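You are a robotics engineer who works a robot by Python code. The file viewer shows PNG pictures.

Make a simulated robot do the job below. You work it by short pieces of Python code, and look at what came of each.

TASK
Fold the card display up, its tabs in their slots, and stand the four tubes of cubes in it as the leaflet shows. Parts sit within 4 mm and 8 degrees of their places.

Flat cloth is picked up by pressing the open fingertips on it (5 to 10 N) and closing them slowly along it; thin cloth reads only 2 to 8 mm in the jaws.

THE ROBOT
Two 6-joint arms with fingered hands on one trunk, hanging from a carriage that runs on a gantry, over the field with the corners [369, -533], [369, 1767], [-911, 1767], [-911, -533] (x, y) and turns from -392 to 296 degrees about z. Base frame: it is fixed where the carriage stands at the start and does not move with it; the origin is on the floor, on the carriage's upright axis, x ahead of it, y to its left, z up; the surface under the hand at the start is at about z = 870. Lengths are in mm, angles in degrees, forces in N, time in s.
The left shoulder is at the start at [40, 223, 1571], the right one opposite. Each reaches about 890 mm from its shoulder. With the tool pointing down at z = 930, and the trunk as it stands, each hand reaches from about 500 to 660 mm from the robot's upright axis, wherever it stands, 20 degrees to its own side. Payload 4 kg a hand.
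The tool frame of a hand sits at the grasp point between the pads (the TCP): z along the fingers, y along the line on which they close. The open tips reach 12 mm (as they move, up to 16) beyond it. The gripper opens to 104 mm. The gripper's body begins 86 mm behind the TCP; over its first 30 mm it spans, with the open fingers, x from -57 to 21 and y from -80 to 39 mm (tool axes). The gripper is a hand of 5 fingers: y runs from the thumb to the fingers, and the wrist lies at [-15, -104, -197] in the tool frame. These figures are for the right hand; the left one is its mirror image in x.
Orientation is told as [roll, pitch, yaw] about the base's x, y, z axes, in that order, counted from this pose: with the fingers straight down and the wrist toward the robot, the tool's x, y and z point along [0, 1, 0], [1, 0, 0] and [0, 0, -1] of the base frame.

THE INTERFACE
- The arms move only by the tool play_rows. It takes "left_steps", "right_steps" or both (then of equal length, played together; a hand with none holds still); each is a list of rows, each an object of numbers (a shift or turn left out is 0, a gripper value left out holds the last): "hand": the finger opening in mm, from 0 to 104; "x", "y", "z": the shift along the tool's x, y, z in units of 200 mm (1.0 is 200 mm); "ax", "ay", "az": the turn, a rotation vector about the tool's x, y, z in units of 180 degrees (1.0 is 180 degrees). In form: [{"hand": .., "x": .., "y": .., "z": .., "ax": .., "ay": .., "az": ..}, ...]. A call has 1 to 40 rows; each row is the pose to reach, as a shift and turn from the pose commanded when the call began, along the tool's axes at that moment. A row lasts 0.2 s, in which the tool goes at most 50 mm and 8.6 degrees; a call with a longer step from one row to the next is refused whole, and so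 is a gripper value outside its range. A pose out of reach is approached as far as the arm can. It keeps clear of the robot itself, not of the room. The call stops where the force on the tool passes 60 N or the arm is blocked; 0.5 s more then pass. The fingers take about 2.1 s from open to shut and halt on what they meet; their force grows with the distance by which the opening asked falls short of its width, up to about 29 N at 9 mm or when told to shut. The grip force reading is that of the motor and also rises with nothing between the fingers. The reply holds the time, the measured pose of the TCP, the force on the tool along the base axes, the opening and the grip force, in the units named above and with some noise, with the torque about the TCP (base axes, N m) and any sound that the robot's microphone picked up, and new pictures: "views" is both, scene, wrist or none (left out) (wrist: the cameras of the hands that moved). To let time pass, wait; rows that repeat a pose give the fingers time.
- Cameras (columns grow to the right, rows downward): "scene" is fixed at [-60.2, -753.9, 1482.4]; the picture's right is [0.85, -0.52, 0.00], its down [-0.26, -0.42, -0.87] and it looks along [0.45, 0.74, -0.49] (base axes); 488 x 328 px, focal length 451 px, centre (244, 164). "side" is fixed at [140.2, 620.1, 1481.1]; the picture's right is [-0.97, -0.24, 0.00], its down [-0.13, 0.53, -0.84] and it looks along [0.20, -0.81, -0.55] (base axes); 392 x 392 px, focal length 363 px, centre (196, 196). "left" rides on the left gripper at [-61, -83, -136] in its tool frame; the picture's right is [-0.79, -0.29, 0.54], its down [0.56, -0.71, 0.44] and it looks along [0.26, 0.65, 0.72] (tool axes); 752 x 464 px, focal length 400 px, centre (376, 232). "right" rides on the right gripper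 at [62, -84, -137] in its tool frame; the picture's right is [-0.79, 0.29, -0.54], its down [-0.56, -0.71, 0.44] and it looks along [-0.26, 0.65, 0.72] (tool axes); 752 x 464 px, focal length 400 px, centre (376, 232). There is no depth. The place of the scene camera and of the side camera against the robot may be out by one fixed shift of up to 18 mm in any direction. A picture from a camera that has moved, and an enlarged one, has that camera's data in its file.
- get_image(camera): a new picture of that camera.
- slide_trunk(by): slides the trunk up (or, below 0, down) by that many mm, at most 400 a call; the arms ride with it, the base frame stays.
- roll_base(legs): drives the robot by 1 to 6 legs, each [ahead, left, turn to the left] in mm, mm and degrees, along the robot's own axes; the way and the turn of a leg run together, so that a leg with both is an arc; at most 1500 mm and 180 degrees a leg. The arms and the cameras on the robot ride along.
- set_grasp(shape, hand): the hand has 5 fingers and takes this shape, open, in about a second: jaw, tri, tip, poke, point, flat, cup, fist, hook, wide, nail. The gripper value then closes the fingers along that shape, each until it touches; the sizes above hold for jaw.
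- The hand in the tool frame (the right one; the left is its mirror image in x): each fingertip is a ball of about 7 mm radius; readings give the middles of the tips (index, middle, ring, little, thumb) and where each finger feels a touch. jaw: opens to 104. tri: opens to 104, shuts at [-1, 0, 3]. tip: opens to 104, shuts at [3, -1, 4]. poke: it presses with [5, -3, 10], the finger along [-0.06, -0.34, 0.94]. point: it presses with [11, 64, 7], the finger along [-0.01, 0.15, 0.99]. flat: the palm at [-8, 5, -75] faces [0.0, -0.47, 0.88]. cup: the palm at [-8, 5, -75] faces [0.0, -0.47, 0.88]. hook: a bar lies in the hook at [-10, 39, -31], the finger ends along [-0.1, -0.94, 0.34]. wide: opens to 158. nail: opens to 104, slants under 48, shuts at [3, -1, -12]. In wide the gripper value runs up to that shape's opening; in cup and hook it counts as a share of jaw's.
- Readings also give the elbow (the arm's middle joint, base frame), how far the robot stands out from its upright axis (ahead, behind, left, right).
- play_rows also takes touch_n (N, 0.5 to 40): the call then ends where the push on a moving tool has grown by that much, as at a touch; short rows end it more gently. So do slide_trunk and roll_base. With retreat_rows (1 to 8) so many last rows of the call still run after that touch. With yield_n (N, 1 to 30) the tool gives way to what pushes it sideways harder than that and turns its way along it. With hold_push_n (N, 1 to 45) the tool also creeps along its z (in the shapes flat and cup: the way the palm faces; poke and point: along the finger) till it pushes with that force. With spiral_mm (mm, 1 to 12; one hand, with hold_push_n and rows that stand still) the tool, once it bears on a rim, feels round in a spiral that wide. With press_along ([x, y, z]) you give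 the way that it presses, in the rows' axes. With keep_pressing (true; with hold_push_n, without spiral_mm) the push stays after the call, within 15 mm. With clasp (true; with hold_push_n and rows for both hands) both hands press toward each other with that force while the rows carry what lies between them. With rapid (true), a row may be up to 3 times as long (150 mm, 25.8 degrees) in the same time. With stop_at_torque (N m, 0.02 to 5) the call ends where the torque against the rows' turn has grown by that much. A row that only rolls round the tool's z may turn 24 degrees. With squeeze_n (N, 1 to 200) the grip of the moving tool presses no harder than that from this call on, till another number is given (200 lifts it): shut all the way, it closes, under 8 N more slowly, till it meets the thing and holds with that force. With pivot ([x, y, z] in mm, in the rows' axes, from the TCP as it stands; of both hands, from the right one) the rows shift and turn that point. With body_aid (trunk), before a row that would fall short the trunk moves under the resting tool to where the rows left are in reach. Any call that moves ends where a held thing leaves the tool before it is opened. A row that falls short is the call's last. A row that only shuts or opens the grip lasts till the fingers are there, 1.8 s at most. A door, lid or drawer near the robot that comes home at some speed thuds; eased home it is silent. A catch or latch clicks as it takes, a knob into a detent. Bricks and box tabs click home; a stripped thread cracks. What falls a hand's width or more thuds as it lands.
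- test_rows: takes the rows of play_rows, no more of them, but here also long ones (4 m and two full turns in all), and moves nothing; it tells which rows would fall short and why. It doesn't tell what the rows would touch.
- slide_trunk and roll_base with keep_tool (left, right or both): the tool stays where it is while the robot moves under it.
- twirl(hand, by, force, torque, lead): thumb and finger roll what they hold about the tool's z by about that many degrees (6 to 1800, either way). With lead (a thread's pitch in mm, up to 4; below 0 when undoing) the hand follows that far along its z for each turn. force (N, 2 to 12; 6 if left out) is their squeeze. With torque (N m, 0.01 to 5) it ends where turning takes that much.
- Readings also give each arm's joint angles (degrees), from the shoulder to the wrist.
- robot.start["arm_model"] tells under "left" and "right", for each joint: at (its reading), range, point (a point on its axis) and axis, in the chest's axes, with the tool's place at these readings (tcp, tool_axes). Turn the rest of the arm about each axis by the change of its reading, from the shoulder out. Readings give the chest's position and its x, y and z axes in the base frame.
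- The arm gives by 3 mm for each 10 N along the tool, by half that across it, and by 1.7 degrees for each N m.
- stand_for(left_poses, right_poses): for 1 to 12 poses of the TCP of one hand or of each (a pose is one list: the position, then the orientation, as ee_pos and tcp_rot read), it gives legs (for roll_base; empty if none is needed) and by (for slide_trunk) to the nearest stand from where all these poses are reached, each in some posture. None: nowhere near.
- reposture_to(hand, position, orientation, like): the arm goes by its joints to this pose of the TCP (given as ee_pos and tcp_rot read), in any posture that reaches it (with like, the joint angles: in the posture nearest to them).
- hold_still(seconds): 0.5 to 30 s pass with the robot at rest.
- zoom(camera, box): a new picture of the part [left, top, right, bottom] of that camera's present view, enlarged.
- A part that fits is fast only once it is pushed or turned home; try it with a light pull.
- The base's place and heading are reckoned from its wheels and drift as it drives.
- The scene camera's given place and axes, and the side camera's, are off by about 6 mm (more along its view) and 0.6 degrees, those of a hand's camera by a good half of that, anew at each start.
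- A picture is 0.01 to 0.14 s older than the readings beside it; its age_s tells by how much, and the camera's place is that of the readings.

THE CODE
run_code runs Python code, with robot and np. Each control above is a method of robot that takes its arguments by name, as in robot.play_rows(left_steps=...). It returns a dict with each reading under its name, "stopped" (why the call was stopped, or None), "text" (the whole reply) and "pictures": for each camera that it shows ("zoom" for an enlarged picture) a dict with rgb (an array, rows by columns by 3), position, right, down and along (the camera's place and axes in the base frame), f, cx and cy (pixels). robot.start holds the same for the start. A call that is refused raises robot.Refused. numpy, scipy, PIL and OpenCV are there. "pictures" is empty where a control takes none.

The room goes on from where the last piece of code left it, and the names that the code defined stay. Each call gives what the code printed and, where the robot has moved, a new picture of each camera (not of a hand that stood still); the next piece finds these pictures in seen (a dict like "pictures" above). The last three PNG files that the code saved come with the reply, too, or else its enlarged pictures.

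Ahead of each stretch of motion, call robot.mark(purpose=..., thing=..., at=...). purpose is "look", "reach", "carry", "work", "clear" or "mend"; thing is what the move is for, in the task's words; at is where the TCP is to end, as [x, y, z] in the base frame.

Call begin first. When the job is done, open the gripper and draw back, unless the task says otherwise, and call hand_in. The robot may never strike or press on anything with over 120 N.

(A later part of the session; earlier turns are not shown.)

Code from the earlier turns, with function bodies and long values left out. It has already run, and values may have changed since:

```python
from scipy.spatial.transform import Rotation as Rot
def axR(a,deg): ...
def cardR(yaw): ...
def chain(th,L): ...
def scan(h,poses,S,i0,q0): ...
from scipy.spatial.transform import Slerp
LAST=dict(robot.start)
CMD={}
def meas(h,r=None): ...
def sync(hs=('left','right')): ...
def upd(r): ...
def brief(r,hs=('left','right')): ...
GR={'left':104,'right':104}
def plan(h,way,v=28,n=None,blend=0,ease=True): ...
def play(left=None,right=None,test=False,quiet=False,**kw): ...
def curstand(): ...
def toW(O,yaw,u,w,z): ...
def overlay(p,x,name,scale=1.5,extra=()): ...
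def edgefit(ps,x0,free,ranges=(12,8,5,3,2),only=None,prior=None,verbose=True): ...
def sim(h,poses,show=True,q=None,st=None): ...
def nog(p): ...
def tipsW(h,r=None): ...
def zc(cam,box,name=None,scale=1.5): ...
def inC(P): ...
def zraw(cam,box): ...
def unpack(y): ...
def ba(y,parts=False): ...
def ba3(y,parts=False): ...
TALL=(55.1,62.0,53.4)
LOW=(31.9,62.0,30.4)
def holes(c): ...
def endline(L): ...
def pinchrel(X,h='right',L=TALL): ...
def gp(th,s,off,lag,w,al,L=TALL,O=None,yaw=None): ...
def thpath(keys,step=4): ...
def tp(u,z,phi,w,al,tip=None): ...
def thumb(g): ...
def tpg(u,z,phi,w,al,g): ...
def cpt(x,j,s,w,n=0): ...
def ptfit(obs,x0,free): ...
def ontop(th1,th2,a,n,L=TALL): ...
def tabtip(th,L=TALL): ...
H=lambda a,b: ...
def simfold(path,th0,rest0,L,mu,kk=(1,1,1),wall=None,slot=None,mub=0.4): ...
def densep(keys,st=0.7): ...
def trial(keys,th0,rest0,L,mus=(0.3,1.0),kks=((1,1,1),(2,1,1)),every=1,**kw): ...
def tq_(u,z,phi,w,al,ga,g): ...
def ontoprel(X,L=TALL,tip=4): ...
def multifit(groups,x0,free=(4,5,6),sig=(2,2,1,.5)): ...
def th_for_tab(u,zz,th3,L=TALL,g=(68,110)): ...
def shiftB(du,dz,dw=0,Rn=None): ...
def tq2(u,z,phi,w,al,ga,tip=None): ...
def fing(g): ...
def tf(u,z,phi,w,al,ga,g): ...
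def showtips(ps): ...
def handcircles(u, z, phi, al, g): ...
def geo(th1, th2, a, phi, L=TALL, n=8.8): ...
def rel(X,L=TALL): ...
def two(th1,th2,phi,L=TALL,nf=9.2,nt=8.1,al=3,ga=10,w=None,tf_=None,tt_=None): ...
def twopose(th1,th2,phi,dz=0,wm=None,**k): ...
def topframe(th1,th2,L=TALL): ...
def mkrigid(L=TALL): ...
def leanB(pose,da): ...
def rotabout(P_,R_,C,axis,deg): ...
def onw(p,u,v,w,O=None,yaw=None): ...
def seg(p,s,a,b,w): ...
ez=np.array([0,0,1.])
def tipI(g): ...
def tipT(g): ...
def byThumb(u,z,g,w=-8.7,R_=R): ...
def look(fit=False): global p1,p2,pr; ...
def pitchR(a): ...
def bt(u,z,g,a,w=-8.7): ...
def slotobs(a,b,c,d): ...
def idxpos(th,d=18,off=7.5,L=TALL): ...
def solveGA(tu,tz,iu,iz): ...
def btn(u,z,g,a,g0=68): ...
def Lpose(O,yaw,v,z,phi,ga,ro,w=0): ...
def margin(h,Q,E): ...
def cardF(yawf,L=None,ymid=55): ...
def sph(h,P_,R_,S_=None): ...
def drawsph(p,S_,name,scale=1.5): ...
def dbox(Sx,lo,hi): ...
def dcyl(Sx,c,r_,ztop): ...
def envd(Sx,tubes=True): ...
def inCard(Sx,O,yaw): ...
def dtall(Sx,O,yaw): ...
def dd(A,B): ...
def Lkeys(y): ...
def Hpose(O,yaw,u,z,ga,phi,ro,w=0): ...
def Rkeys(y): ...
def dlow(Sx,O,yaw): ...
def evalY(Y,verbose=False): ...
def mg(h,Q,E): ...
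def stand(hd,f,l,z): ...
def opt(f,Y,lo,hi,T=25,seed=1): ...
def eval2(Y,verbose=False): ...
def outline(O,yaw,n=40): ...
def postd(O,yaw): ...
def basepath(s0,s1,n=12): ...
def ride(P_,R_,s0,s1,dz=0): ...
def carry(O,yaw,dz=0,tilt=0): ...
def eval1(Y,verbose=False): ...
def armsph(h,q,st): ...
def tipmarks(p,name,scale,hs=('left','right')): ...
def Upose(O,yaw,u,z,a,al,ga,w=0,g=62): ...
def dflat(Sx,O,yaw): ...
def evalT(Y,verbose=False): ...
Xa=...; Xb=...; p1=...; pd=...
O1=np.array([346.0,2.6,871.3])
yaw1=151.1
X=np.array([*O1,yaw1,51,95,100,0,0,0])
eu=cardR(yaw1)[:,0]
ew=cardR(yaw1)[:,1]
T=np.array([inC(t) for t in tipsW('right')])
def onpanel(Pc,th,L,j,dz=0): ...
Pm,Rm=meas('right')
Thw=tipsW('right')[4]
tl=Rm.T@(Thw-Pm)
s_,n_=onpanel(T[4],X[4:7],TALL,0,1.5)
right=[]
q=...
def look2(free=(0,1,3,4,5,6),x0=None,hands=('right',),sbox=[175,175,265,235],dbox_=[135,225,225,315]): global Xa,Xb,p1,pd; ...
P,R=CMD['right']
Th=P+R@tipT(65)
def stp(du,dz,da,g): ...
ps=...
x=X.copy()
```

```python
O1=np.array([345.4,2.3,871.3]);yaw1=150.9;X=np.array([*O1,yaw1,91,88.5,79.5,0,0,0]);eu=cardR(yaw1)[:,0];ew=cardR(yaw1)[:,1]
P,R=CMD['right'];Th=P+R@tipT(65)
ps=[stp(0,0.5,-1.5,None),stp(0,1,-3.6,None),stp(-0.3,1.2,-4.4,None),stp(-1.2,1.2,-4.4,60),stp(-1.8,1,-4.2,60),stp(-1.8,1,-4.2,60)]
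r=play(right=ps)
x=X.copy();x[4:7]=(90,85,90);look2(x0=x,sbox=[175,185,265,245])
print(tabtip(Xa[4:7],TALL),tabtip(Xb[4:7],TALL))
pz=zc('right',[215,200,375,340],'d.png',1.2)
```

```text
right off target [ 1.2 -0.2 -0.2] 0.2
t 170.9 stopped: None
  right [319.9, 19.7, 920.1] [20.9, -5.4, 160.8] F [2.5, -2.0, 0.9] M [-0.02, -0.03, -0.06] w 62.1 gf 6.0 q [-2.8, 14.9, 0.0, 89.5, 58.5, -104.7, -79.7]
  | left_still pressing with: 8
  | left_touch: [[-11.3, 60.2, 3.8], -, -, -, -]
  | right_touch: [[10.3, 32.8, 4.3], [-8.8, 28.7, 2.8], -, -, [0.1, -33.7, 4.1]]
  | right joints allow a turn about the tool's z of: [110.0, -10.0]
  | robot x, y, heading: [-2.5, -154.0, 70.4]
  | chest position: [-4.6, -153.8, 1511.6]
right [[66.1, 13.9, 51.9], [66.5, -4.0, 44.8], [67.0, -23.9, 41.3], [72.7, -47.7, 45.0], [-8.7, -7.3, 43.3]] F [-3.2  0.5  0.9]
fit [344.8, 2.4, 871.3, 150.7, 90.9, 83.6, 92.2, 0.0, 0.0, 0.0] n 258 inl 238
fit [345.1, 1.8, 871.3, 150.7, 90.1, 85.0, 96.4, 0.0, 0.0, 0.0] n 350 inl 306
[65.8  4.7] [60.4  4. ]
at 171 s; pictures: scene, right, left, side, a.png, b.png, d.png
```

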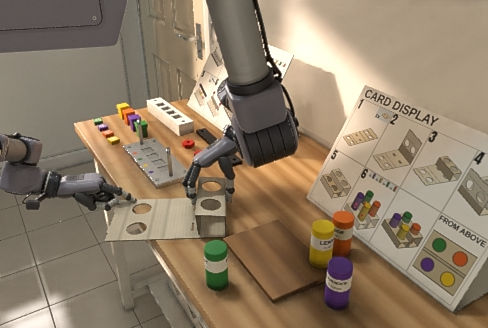

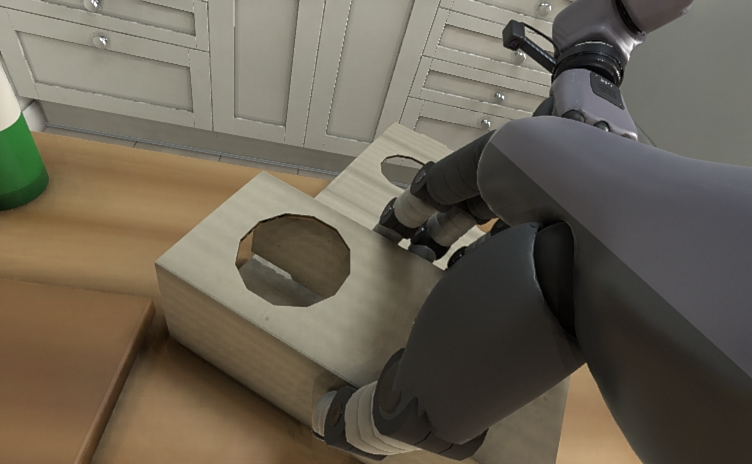

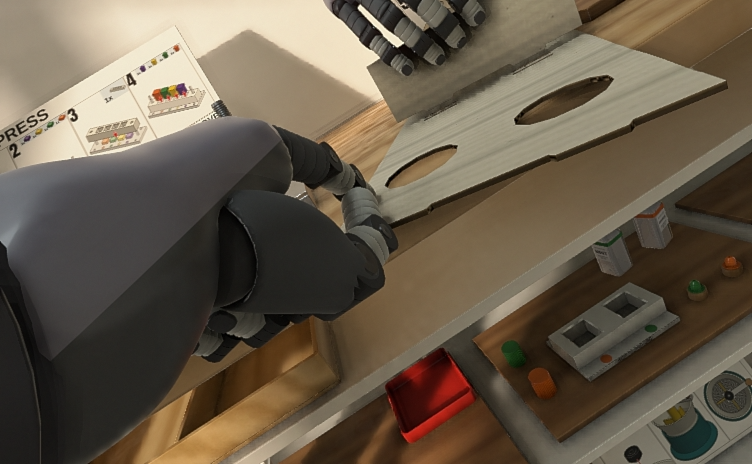

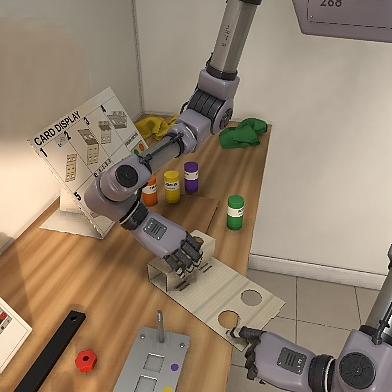

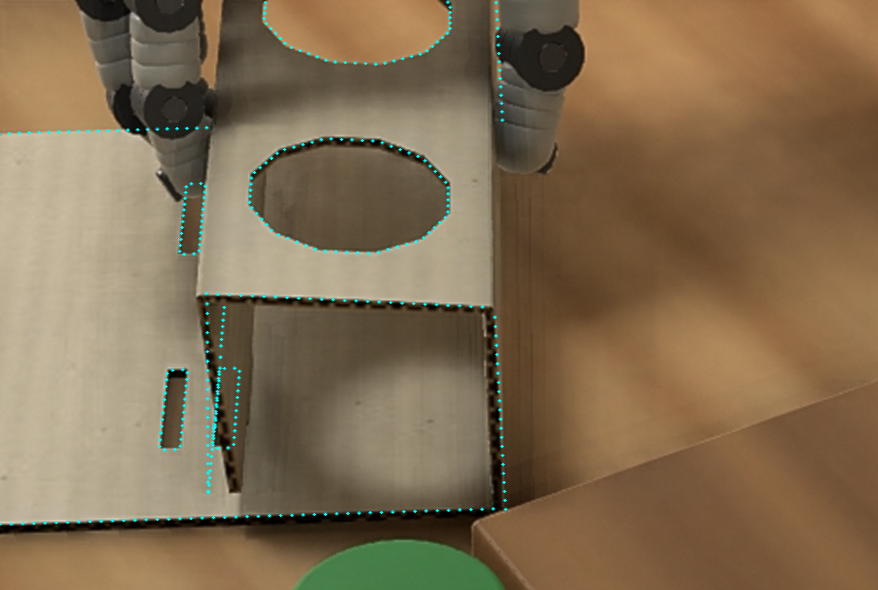

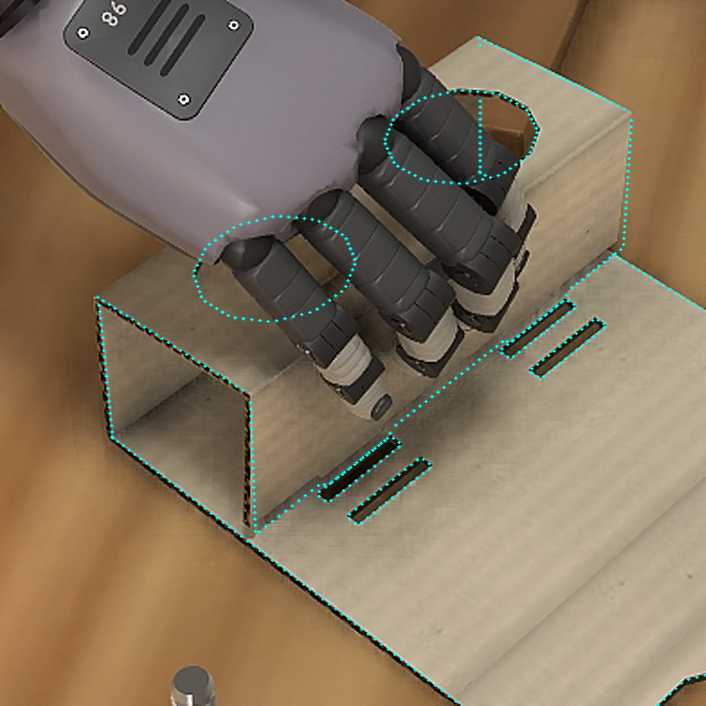

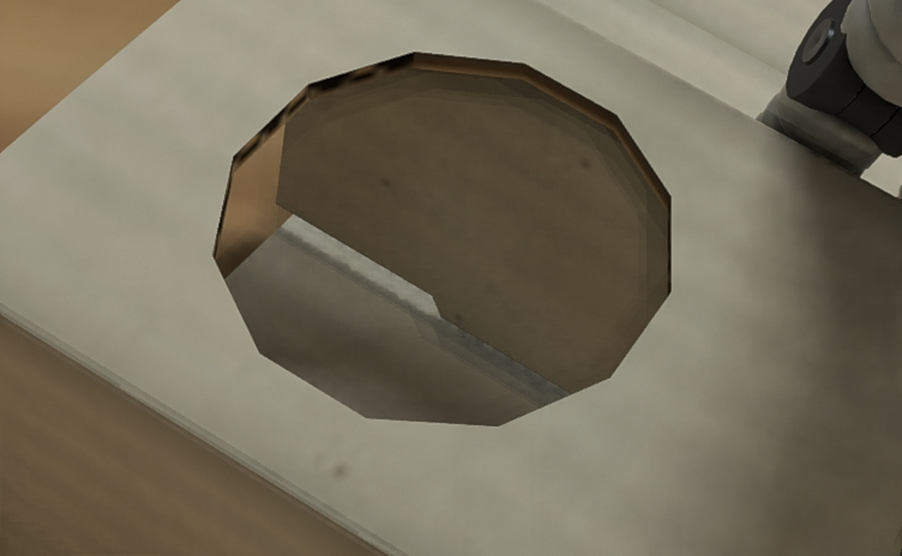

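```python
P,R=CMD['right'];Th=P+R@tipT(60)
robot.mark(purpose='work',thing='tabs of the tall step (into their slots)',at=(P-ez*8).round().tolist())
r=play(right=[stp(0,-1,0,None),stp(0,-2.6,0.2,None),stp(0.2,-4,0.4,None),stp(0.2,-4.8,0.5,None)],quiet=True)
print(cardR(yaw1).T@np.array(r['right_ft_force']))
r=play(right=[stp(0.4,-5,0.5,None),stp(0.6,-5.3,0.6,None),stp(0.8,-5.8,0.8,None),stp(0.8,-6.5,1.0,None),stp(0.8,-7.3,1.2,None),stp(0.8,-7.3,1.2,None)],squeeze_n=3.3)
x=X.copy();x[4:7]=(90.5,89,91);look2(x0=x,sbox=[175,185,265,245])
print(tabtip(Xa[4:7],TALL),tabtip(Xb[4:7],TALL))
pz=zc('right',[215,200,375,340],'d.png',1.2)
```

```text
[-2.7  1.   2.3]
right off target [-0.8  1.6  0.6] 0.5
t 174.1 stopped: None
  right [317.1, 22.0, 912.8] [21.1, -4.6, 160.3] F [2.1, -1.2, 2.7] M [-0.03, -0.07, -0.06] w 60.8 gf 2.5 q [-2.4, 14.1, 0.0, 88.0, 56.7, -104.0, -80.3]
  | left_still pressing with: 8
  | left_touch: [[-11.0, 61.2, 4.0], -, -, -, -]
  | right_touch: [[10.3, 31.9, 2.1], -, -, -, [-0.1, -35.2, 2.5]]
  | right joints allow a turn about the tool's z of: [110.0, -20.0]
  | robot x, y, heading: [-2.5, -154.0, 70.4]
  | chest position: [-4.6, -153.7, 1511.5]
right [[69.8, 12.9, 44.1], [70.2, -5.6, 36.7], [70.5, -25.2, 33.8], [75.8, -48.7, 37.1], [-6.2, -7.7, 36.1]] F [-2.4  0.   2.7]
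fit [344.8, 1.9, 871.3, 150.5, 90.8, 86.8, 92.0, 0.0, 0.0, 0.0] n 252 inl 218
fit [345.0, 2.0, 871.3, 150.7, 90.4, 87.3, 96.1, 0.0, 0.0, 0.0] n 359 inl 330
[63.1  1.3] [58.6  1.3]
at 174 s; pictures: scene, right, side, a.png, b.png, d.png
```

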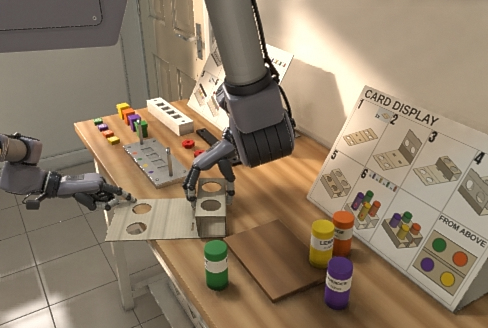

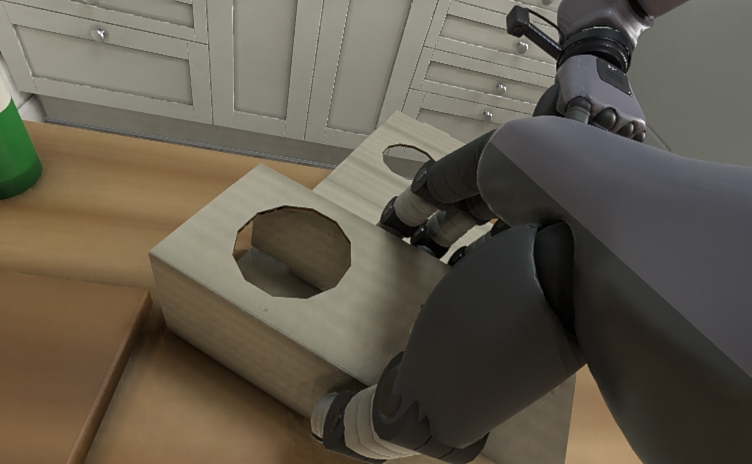

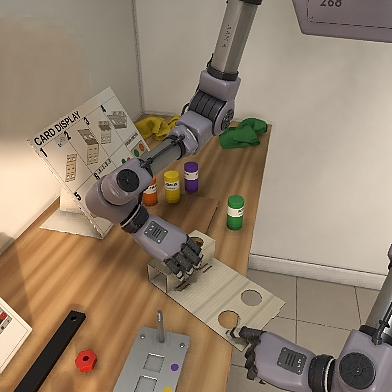

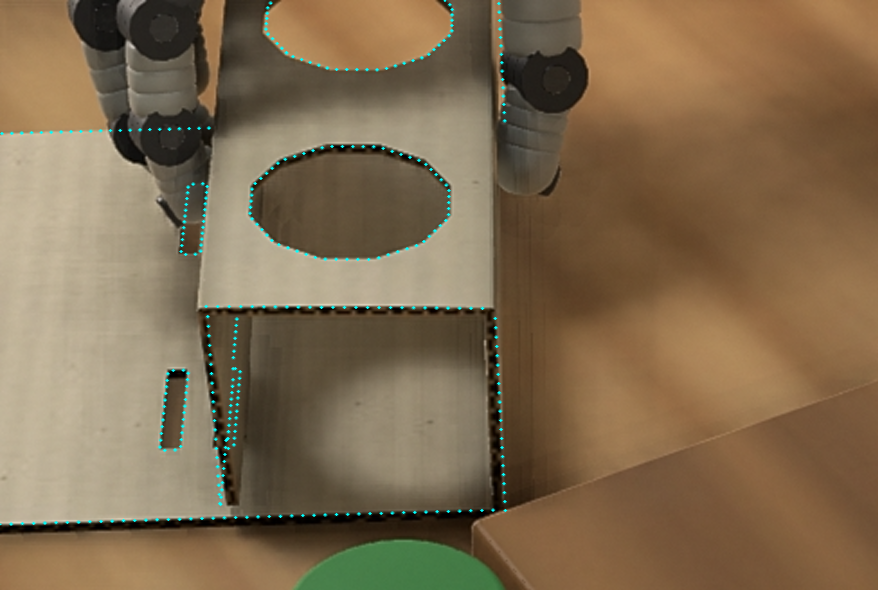

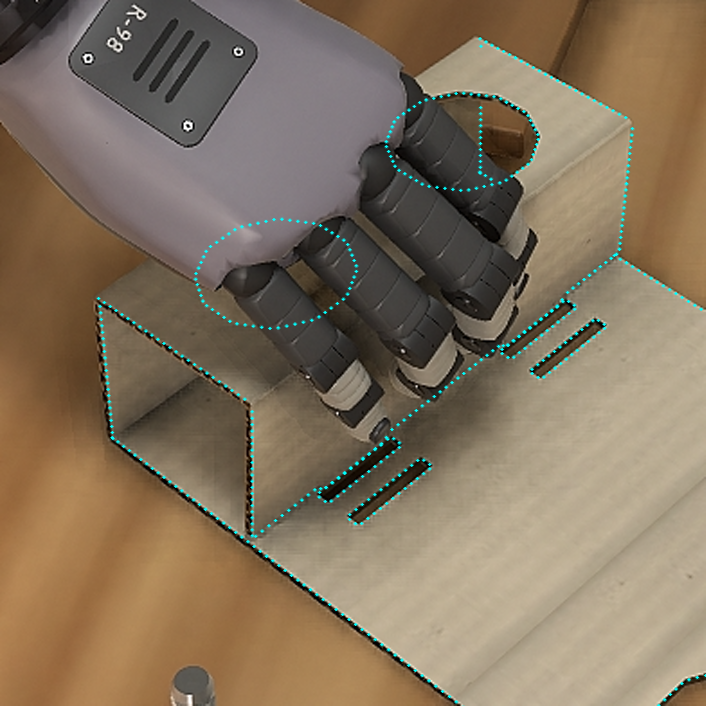

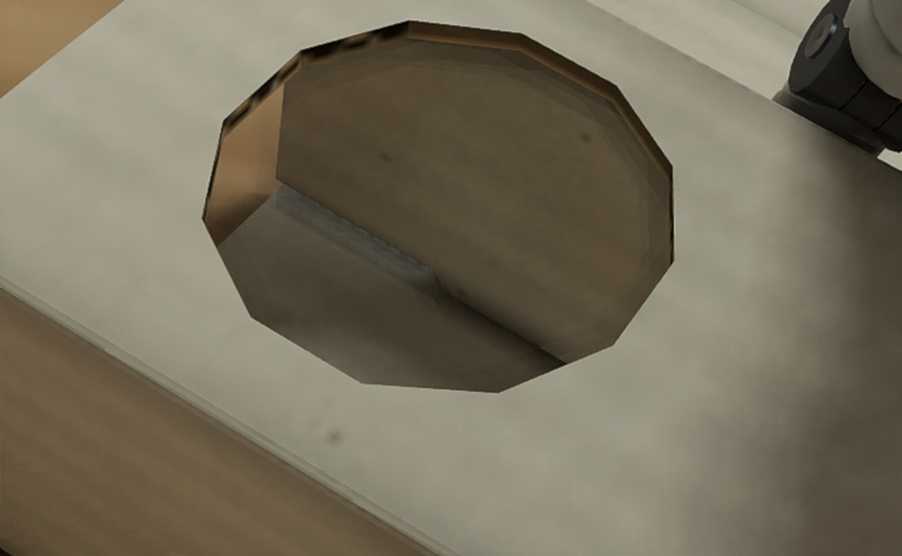

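```python
r=play(right=[stp(1.0,-7.3,1.2,None),stp(1.1,-7.3,1.2,None),stp(1.2,-7.4,1.2,None),stp(1.2,-7.6,1.3,None),stp(1.2,-7.8,1.3,None)],squeeze_n=1.5)
x=X.copy();x[4:7]=(90.5,88,94);x[:4]=(345,2,871.3,150.6);look2(x0=x,sbox=[175,185,265,245])
print(tabtip(Xa[4:7],TALL),tabtip(Xb[4:7],TALL))
pz=zc('right',[215,200,375,340],'d.png',1.2)
```

```text
right off target [1.3 0.8 1.7] 0.6
t 175.4 stopped: None
  right [318.8, 21.4, 913.4] [21.2, -4.0, 160.3] F [1.3, -1.0, 1.5] M [-0.03, -0.08, -0.03] w 62.2 gf 1.8 q [-2.3, 13.7, 0.0, 88.1, 55.7, -104.1, -80.2]
  | left_still pressing with: 8
  | left_touch: [[-10.7, 61.1, 4.1], -, -, -, -]
  | right_touch: [[9.8, 32.3, 4.4], [-9.1, 28.5, 4.9], -, -, [0.3, -34.9, 3.1]]
  | right joints allow a turn about the tool's z of: [110.0, -20.0]
  | robot x, y, heading: [-2.5, -154.0, 70.4]
  | chest position: [-4.7, -153.7, 1511.5]
  | heard: click, click
right [[69.0, 12.2, 44.0], [69.7, -4.9, 37.1], [68.6, -25.5, 34.0], [74.0, -49.0, 37.3], [-9.5, -8.2, 37.4]] F [-1.6  0.2  1.5]
fit [344.7, 2.0, 871.3, 150.5, 90.6, 88.2, 85.1, 0.0, 0.0, 0.0] n 272 inl 229
fit [345.0, 2.1, 871.3, 150.8, 90.6, 87.9, 91.0, 0.0, 0.0, 0.0] n 329 inl 309
[68.6  0.3] [63.   0.3]
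at 175 s; pictures: scene, side, a.png, b.png, d.png
```

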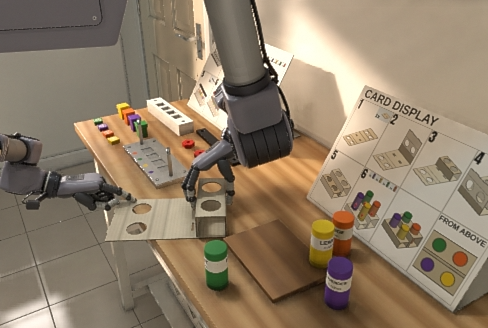

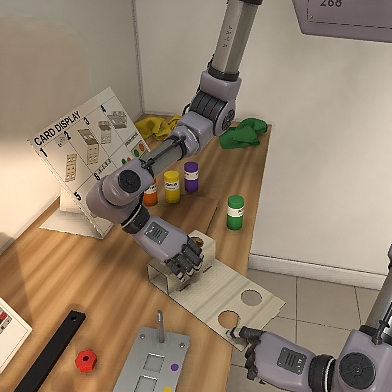

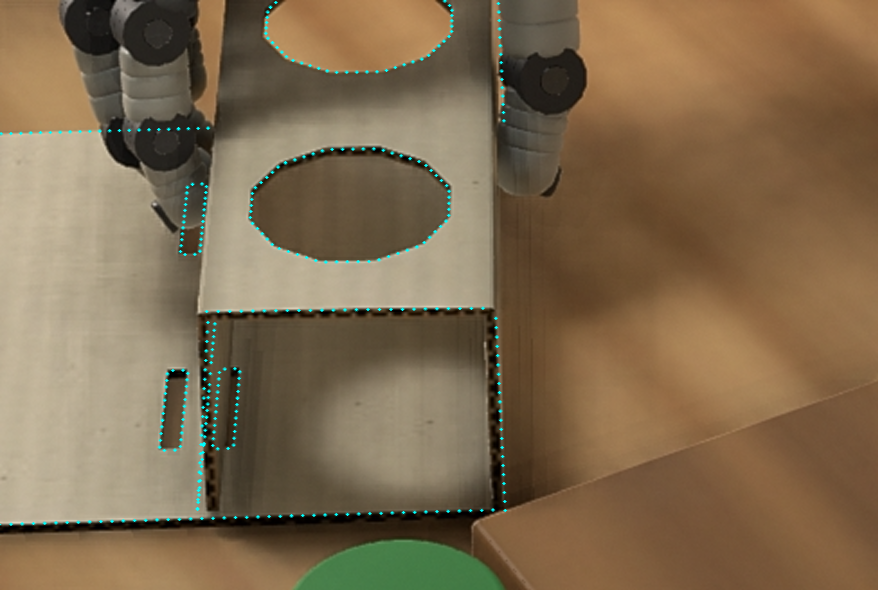

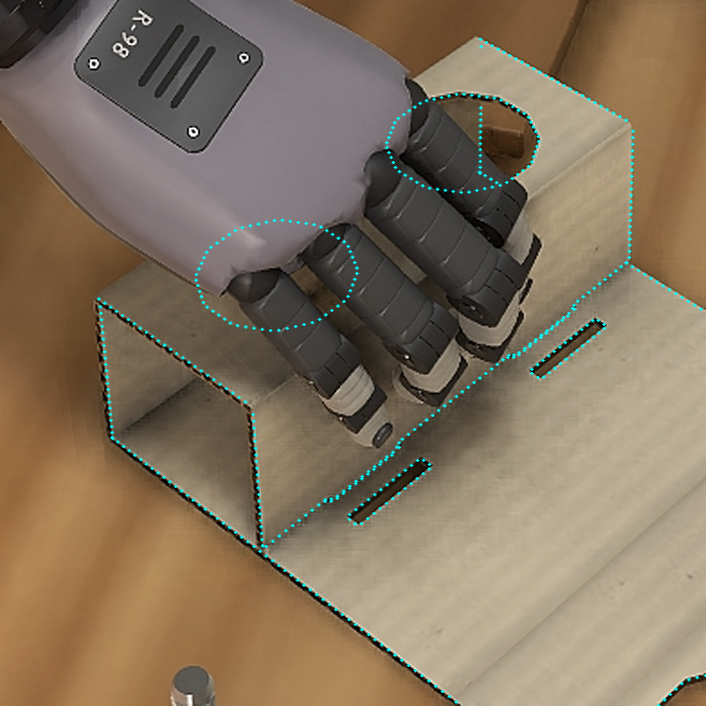

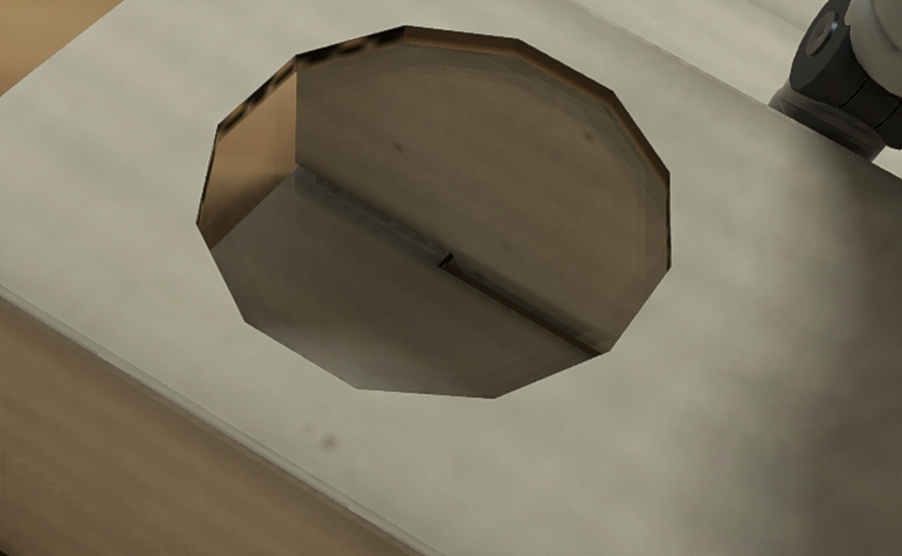

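```python
r=play(right=[stp(1.2,-8.2,1.5,None),stp(1.2,-9,2,None),stp(1.2,-9.8,2.6,None),stp(1.2,-10.5,3.1,None),stp(1.2,-10.5,3.1,None),stp(1.2,-10.5,3.1,None)],squeeze_n=4)
x=X.copy();x[4:7]=(90.5,89.5,90);x[:4]=(345,2,871.3,150.6);look2(x0=x,sbox=[175,185,265,245])
print(tabtip(Xa[4:7],TALL),tabtip(Xb[4:7],TALL))
pz=zc('right',[215,190,375,330],'d.png',1.2)
```

```text
right off target [-0.8  0.7  1.3] 0.2
t 176.7 stopped: None
  right [316.6, 21.4, 909.1] [21.6, -2.7, 160.6] F [0.0, -0.5, 5.6] M [0.01, 0.0, -0.04] w 61.1 gf 2.7 q [-2.1, 12.8, 0.0, 87.7, 53.5, -104.3, -80.2]
  | left_mean force: [-0.02, -0.84, 7.92]
  | left_still pressing with: 8
  | left_touch: [[-11.3, 60.9, 3.7], -, -, -, -]
  | right_mean force: [-0.16, -0.45, 4.99]
  | right_touch: [[9.4, 32.9, 4.0], [-9.0, 29.5, 4.6], [-27.8, 26.9, -0.4], -, [-0.2, -34.7, 2.9]]
  | right joints allow a turn about the tool's z of: [110.0, -20.0]
  | robot x, y, heading: [-2.5, -154.0, 70.4]
  | chest position: [-4.7, -153.6, 1511.6]
right [[70.8, 13.4, 38.9], [71.5, -3.6, 32.0], [70.4, -24.2, 28.8], [76.0, -47.7, 31.8], [-5.8, -7.8, 33.7]] F [-0.2  0.4  5.6]
fit [344.7, 2.1, 871.3, 150.6, 92.1, 88.2, 86.3, 0.0, 0.0, 0.0] n 256 inl 217
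fit [345.0, 2.0, 871.3, 150.7, 91.8, 88.6, 90.2, 0.0, 0.0, 0.0] n 323 inl 298
[67.3 -1.6] [63.1 -1.7]
at 177 s; pictures: scene, left, side, a.png, b.png, d.png
```

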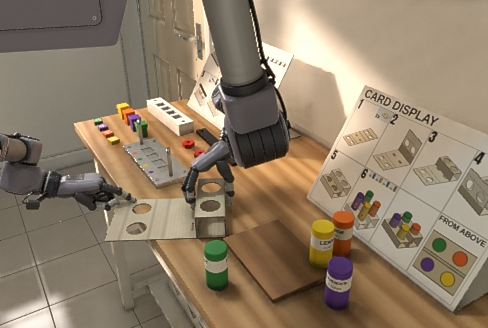

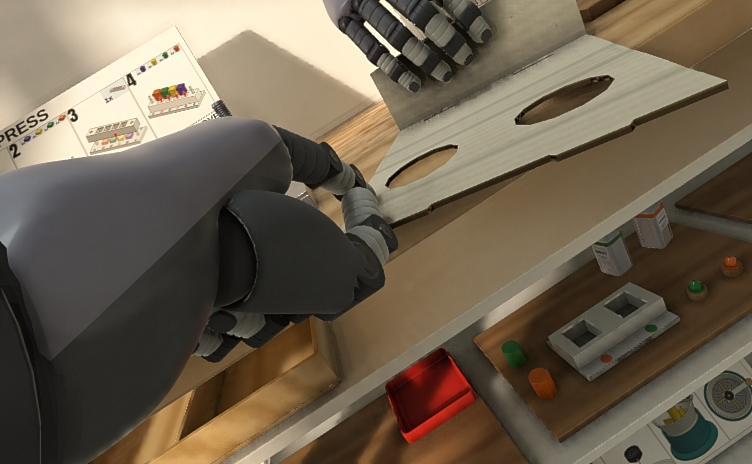

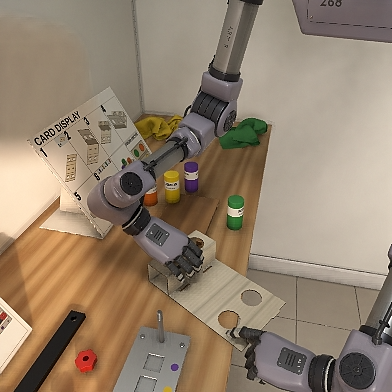

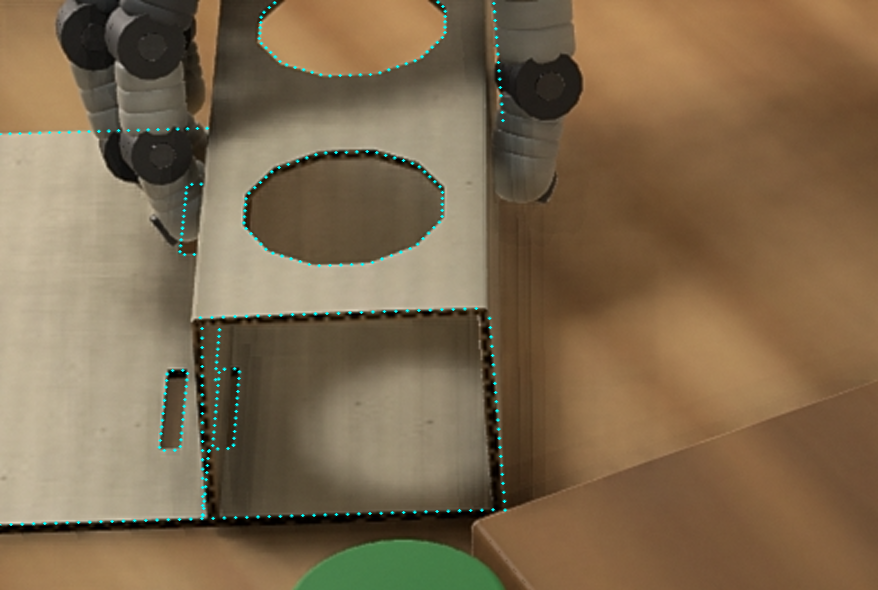

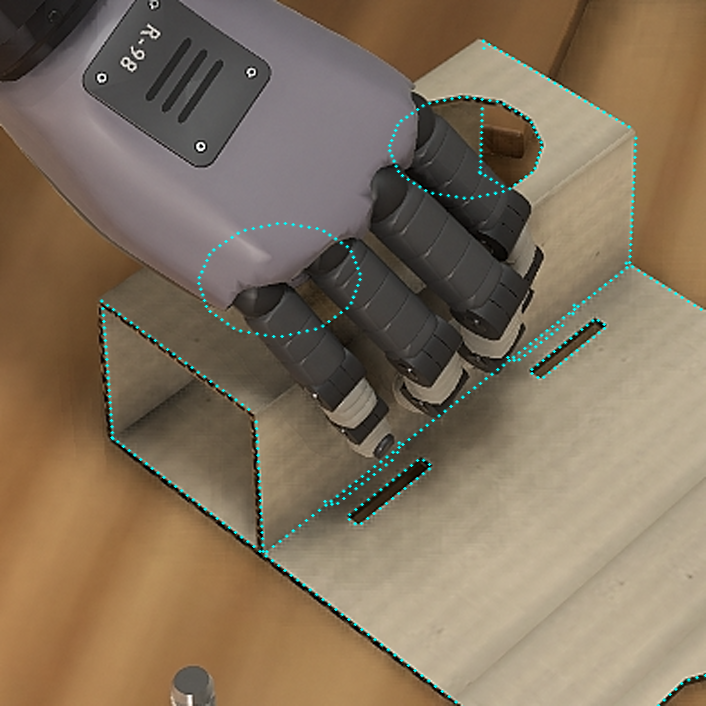

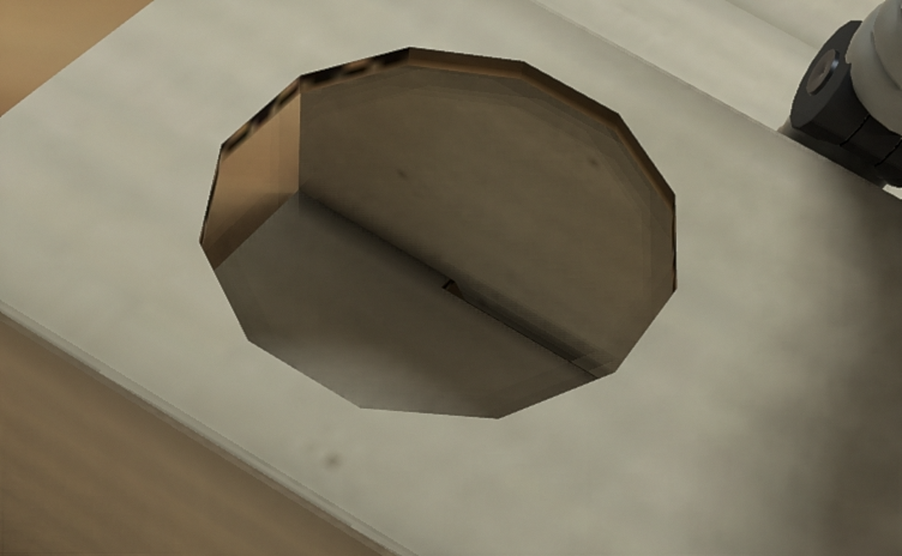

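```python
O1=np.array([344.9,2.0,871.3]);yaw1=150.7;X=np.array([*O1,yaw1,91.9,88.4,90.5,0,0,0]);Of=O1.copy();yawf=yaw1;eu=cardR(yaw1)[:,0];ew=cardR(yaw1)[:,1]
V6=-(LOW[0]+LOW[1])
def flip(th,d,off=8.0):
    t=np.radians(th);e=np.array([-np.cos(t),np.sin(t)]);n=np.array([-np.sin(t),-np.cos(t)]);return np.array([V6,0])+e*d+n*off
def P1keys(y,w=-28):
    ro,ga,f0,f2=y
    return [Lpose(Of,yawf,V6-26,-18,f0,ga,ro,w),Lpose(Of,yawf,*flip(90,25),f0+(f2-f0)*.3,ga,ro,w),Lpose(Of,yawf,*flip(168,22,4),f2,ga,ro,w)]
cs=curstand()
def evalP1(Y,verbose=False):
    s2=np.r_[cs[:3],Y[0]];pl=P1keys(Y[1:5]);prr=[Hpose(Of,yawf,188,6,*Y[5:8],-8)]
    cl=min(min(v[3:].min() for v in envd(sph('left',*p)).values()) for p in pl)
    c2=dbox(inCard(sph('left',*pl[2]),Of,yawf),np.array([0,-78,-2.]),np.array([232,78,4.]))[3:].min()
    s=sph('right',*prr[0]);cr=min(min(v[3:].min() for v in envd(s).values()),dtall(s,Of,yawf)[3:].min(),dflat(s,Of,yawf)[3:].min())
    ch=dd(sph('left',*pl[2]),s)[1:,1:].min()
    QL,EL=scan('left',[pl[0],pl[2]],s2[None],1,np.array([10,0,70,80,-70,-110.]));QR,ER=scan('right',prr,s2[None],0,np.array([10,0,70,60,-80,-100.]))
    ca=min(v.min() for v in envd(armsph('right',QR[0,0],s2)).values());cb=min(min(v.min() for v in envd(armsph('left',q,s2)).values()) for q in QL[0])
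    m=[mg('left',QL,EL),mg('right',QR,ER),(QL[0,:,2].min()-24)*.6,(125-QR[0,0,2])*.6]
    if verbose: print(s2.round(),'cl',round(cl),round(c2),round(cr),round(ch),round(ca),round(cb),'m',np.round(m,1));print(QL[0].round(),QR[0].round())
    return min(m)-max(0,12-cl)-max(0,8-c2)-max(0,13-cr)-max(0,14-ch)-max(0,30-ca)
YP=opt(evalP1,[1424,2,28,28,40,-23,82,-3],[1340,-40,-25,24,38,-70,60,-70],[1512,80,45,33,55,30,90,60],30)
```

```text
5.0 [1434.   31.   35.   30.   38.  -33.   87.   45.]
[  -5. -154.   70. 1434.] cl 23 8 17 25 45 116 m [5.  9.3 5.3 9.8]
[[  16.    1.   33.   98.  -88. -159.]
 [  -1.   -5.   71.   83.  -80. -134.]] [[-10.  -1. 109.  39. -96. -87.]]
at 177 s; pictures: none, as the robot has not moved
```

```python
dzT=cs[3]-1434;print(dzT)
P,R=CMD['right'];sync(['left']);PL,RL=CMD['left']
Hp,HR=Hpose(O1,yaw1,188,6,*YP[5:8],-8)
robot.mark(purpose='clear',thing='tall step of the card display',at=(Hp+ez*(dzT+20)).round().tolist())
r=play(right=[(P+ez*.5,R,70),(P+ez*1,R,79),(P+ez*1.5,R,88),(P+ez*2,R,94)],squeeze_n=20)
x=X.copy();look2(x0=x,sbox=[175,185,265,245])
```

```text
77.59999999999991
right off target [0.4 1.6 1. ] 0.1
t 180.1 stopped: None
  right [317.8, 22.3, 910.8] [21.6, -2.7, 160.7] F [0.0, 0.0, 0.3] M [0.02, 0.01, 0.04] w 91.2 gf 0.1 q [-2.0, 12.9, 0.0, 87.8, 53.6, -104.5, -80.1]
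  | left_still pressing with: 8
  | left_touch: [[-11.0, 61.1, 3.8], -, -, -, -]
  | right joints allow a turn about the tool's z of: [110.0, -20.0]
  | robot x, y, heading: [-2.5, -154.0, 70.4]
  | chest position: [-4.8, -153.7, 1511.6]
right [[84.2, 16.5, 41.8], [88.7, -2.3, 35.1], [92.0, -23.3, 30.0], [90.8, -49.8, 36.3], [-20.4, -13.5, 34.3]] F [0.  0.  0.3]
fit [344.8, 2.5, 871.3, 150.8, 92.1, 88.3, 85.5, 0.0, 0.0, 0.0] n 260 inl 232
fit [345.1, 2.1, 871.3, 150.7, 91.8, 88.4, 90.2, 0.0, 0.0, 0.0] n 315 inl 275
at 180 s; pictures: scene, right, side, a.png, b.png
```

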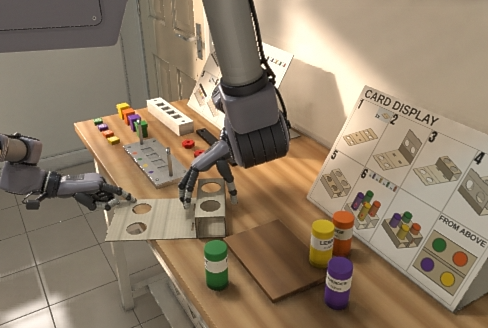

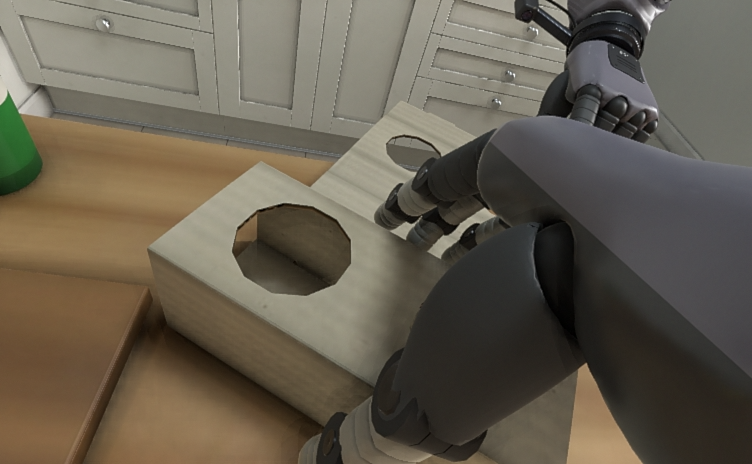

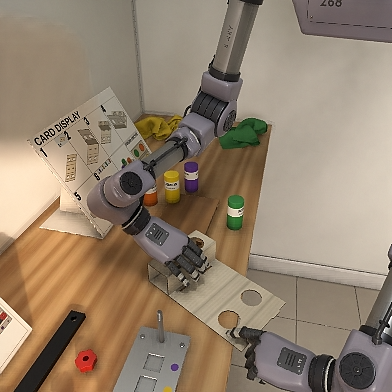

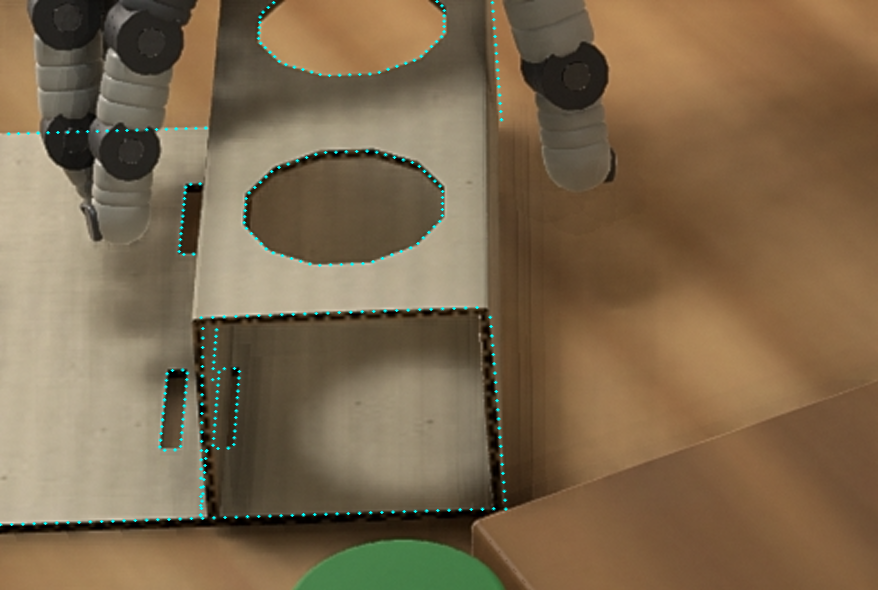

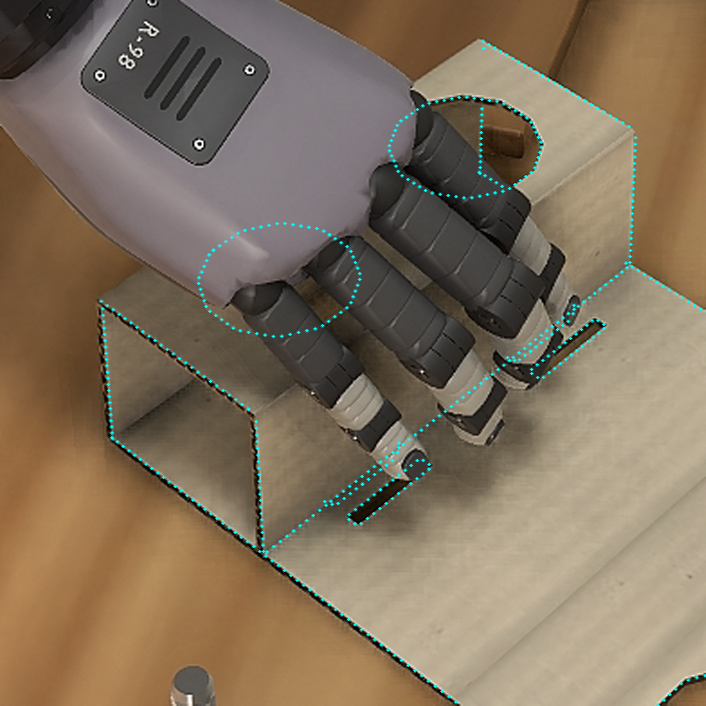

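```python
P,R=CMD['right'];sync(['left']);PL,RL=CMD['left']
sr=Slerp([0,1],Rot.from_matrix([R,HR]))
right=nog(plan('right',[(P+ez*28,R,94),(P+ez*52+eu*8,sr(.15).as_matrix(),94),(Hp+ez*(dzT+18),HR,94)],v=26,blend=14))
Lp=Lpose(O1,yaw1,V6-52,-18+dzT,YP[3],YP[2],YP[1],-28);sl=Slerp([0,1],Rot.from_matrix([RL,Lp[1]]))
left=nog(plan('left',[(PL+ez*22+eu*4,RL,104),(PL*.5+Lp[0]*.5+ez*22,sl(.4).as_matrix(),104),(*Lp,104)],n=len(right),blend=12))
sim('right',right[::3]+right[-1:]);sim('left',left[::3]+left[-1:])
print([int(min(dflat(sph('left',a[0],a[1]),O1,yaw1).min(),envd(sph('left',a[0],a[1]))['table'].min())) for a in left])
print([int(dtall(np.c_[a[0]+np.array(LAST['right_fingertips'])@a[1].T,[8]*5],O1,yaw1).min()) for a in right])
t=play(left=left,right=right,test=True)
if 'every row is in reach' in t['text'] and 'short' not in t['text']:
    robot.mark(purpose='reach',thing='low flap of the card (hold its top panel, get under its end)',at=Hp.round().tolist())
    r=play(left=left,right=right)
    r=upd(robot.set_grasp(shape='point',hand='right'));GR['right']=104
    r=upd(robot.slide_trunk(by=-dzT));brief(r);sync()
    for h in ('left','right'): print(h,[inC(t).round(1).tolist() for t in tipsW(h)])
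    p1=zc('scene',[70,165,240,260],'a.png',1.8);pd=zc('side',[130,220,310,390],'b.png',2)
```

```text
[[  -3   13   90   54 -105  -79    0    2]
 [  -7   12  106   54 -105  -75    0   16]
 [ -10    0  112   40  -99  -84    0   14]
 [ -10   -1  112   39  -99  -85    0    1]]
[[  14   -7   50   64  -76 -104    0    7]
 [   6   -1   61   80  -80 -120    0   17]
 [  15    4   35   98  -88 -156    0   36]
 [  18    4   28   99  -90 -161    0    7]]
[8, 25, 39, 49, 50, 52, 53, 54]
[9, 10, 17, 22, 25, 27, 29, 30]
every row is in reach
left fingertips at the last pose, as now bent (base frame): [[112.0, 165.0, 926.0], [33.0, 211.0, 913.0], [29.0, 225.0, 922.0], [27.0, 240.0, 929.0], [72.0, 171.0, 913.0]]
right fingertips at the last pose, as now bent (base frame): [[193.0, 99.0, 968.0], [200.0, 119.0, 969.0], [206.0, 139.0, 972.0], [219.0, 157.0, 989.0], [300.0, 76.0, 965.0]]
left off target [-1.3 -0.  -3.1] 1.0
right off target [-0.2 -0.7  0.9] 0.1
t 182.2 stopped: None
  left [83.3, 204.4, 885.2] [42.2, -47.1, -44.8] F [0.4, 0.0, -1.0] M [0.0, -0.05, 0.03] w 95.8 gf 0.0 q [19.2, 3.8, 0.0, 26.1, 98.5, -89.7, -161.8]
  right [248.5, 91.3, 971.1] [-2.0, -2.1, 162.0] F [0.2, 1.1, 0.4] M [-0.01, -0.02, 0.02] w 91.2 gf 0.1 q [-9.8, -0.8, 0.0, 112.0, 38.9, -99.1, -85.0]
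  | left joints allow a turn about the tool's z of: [30.0, -40.0]
  | right joints allow a turn about the tool's z of: [50.0, -20.0]
  | robot x, y, heading: [-2.5, -154.0, 70.4]
  | chest position: [-5.0, -153.9, 1511.5]
t 185.2 stopped: None
  left [83.2, 205.9, 808.3] [42.2, -47.3, -44.4] F [-0.3, -0.5, 0.9] M [0.01, 0.0, -0.01] w 95.8 gf 0.1 q [19.2, 3.8, 0.0, 25.9, 98.7, -89.7, -161.7]
  right [249.6, 92.2, 893.2] [-2.0, -2.1, 162.0] F [0.1, 0.3, -0.6] M [0.01, 0.02, 0.0] w 0.1 gf 0.1 q [-9.8, -0.9, 0.0, 112.0, 38.8, -99.1, -85.0]
  | robot x, y, heading: [-2.5, -154.0, 70.4]
  | chest position: [-3.8, -153.0, 1435.0]
left [[283.6, -29.3, -21.6], [374.9, -30.7, -35.5], [385.5, -41.5, -26.5], [394.5, -53.3, -18.2], [321.3, -15.1, -34.3]]
right [[187.7, -8.8, 23.8], [119.7, -41.6, 79.1], [121.4, -57.5, 85.4], [121.4, -73.3, 89.9], [153.3, -7.8, 49.5]]
at 185 s; pictures: scene, right, left, side, a.png, b.png
```

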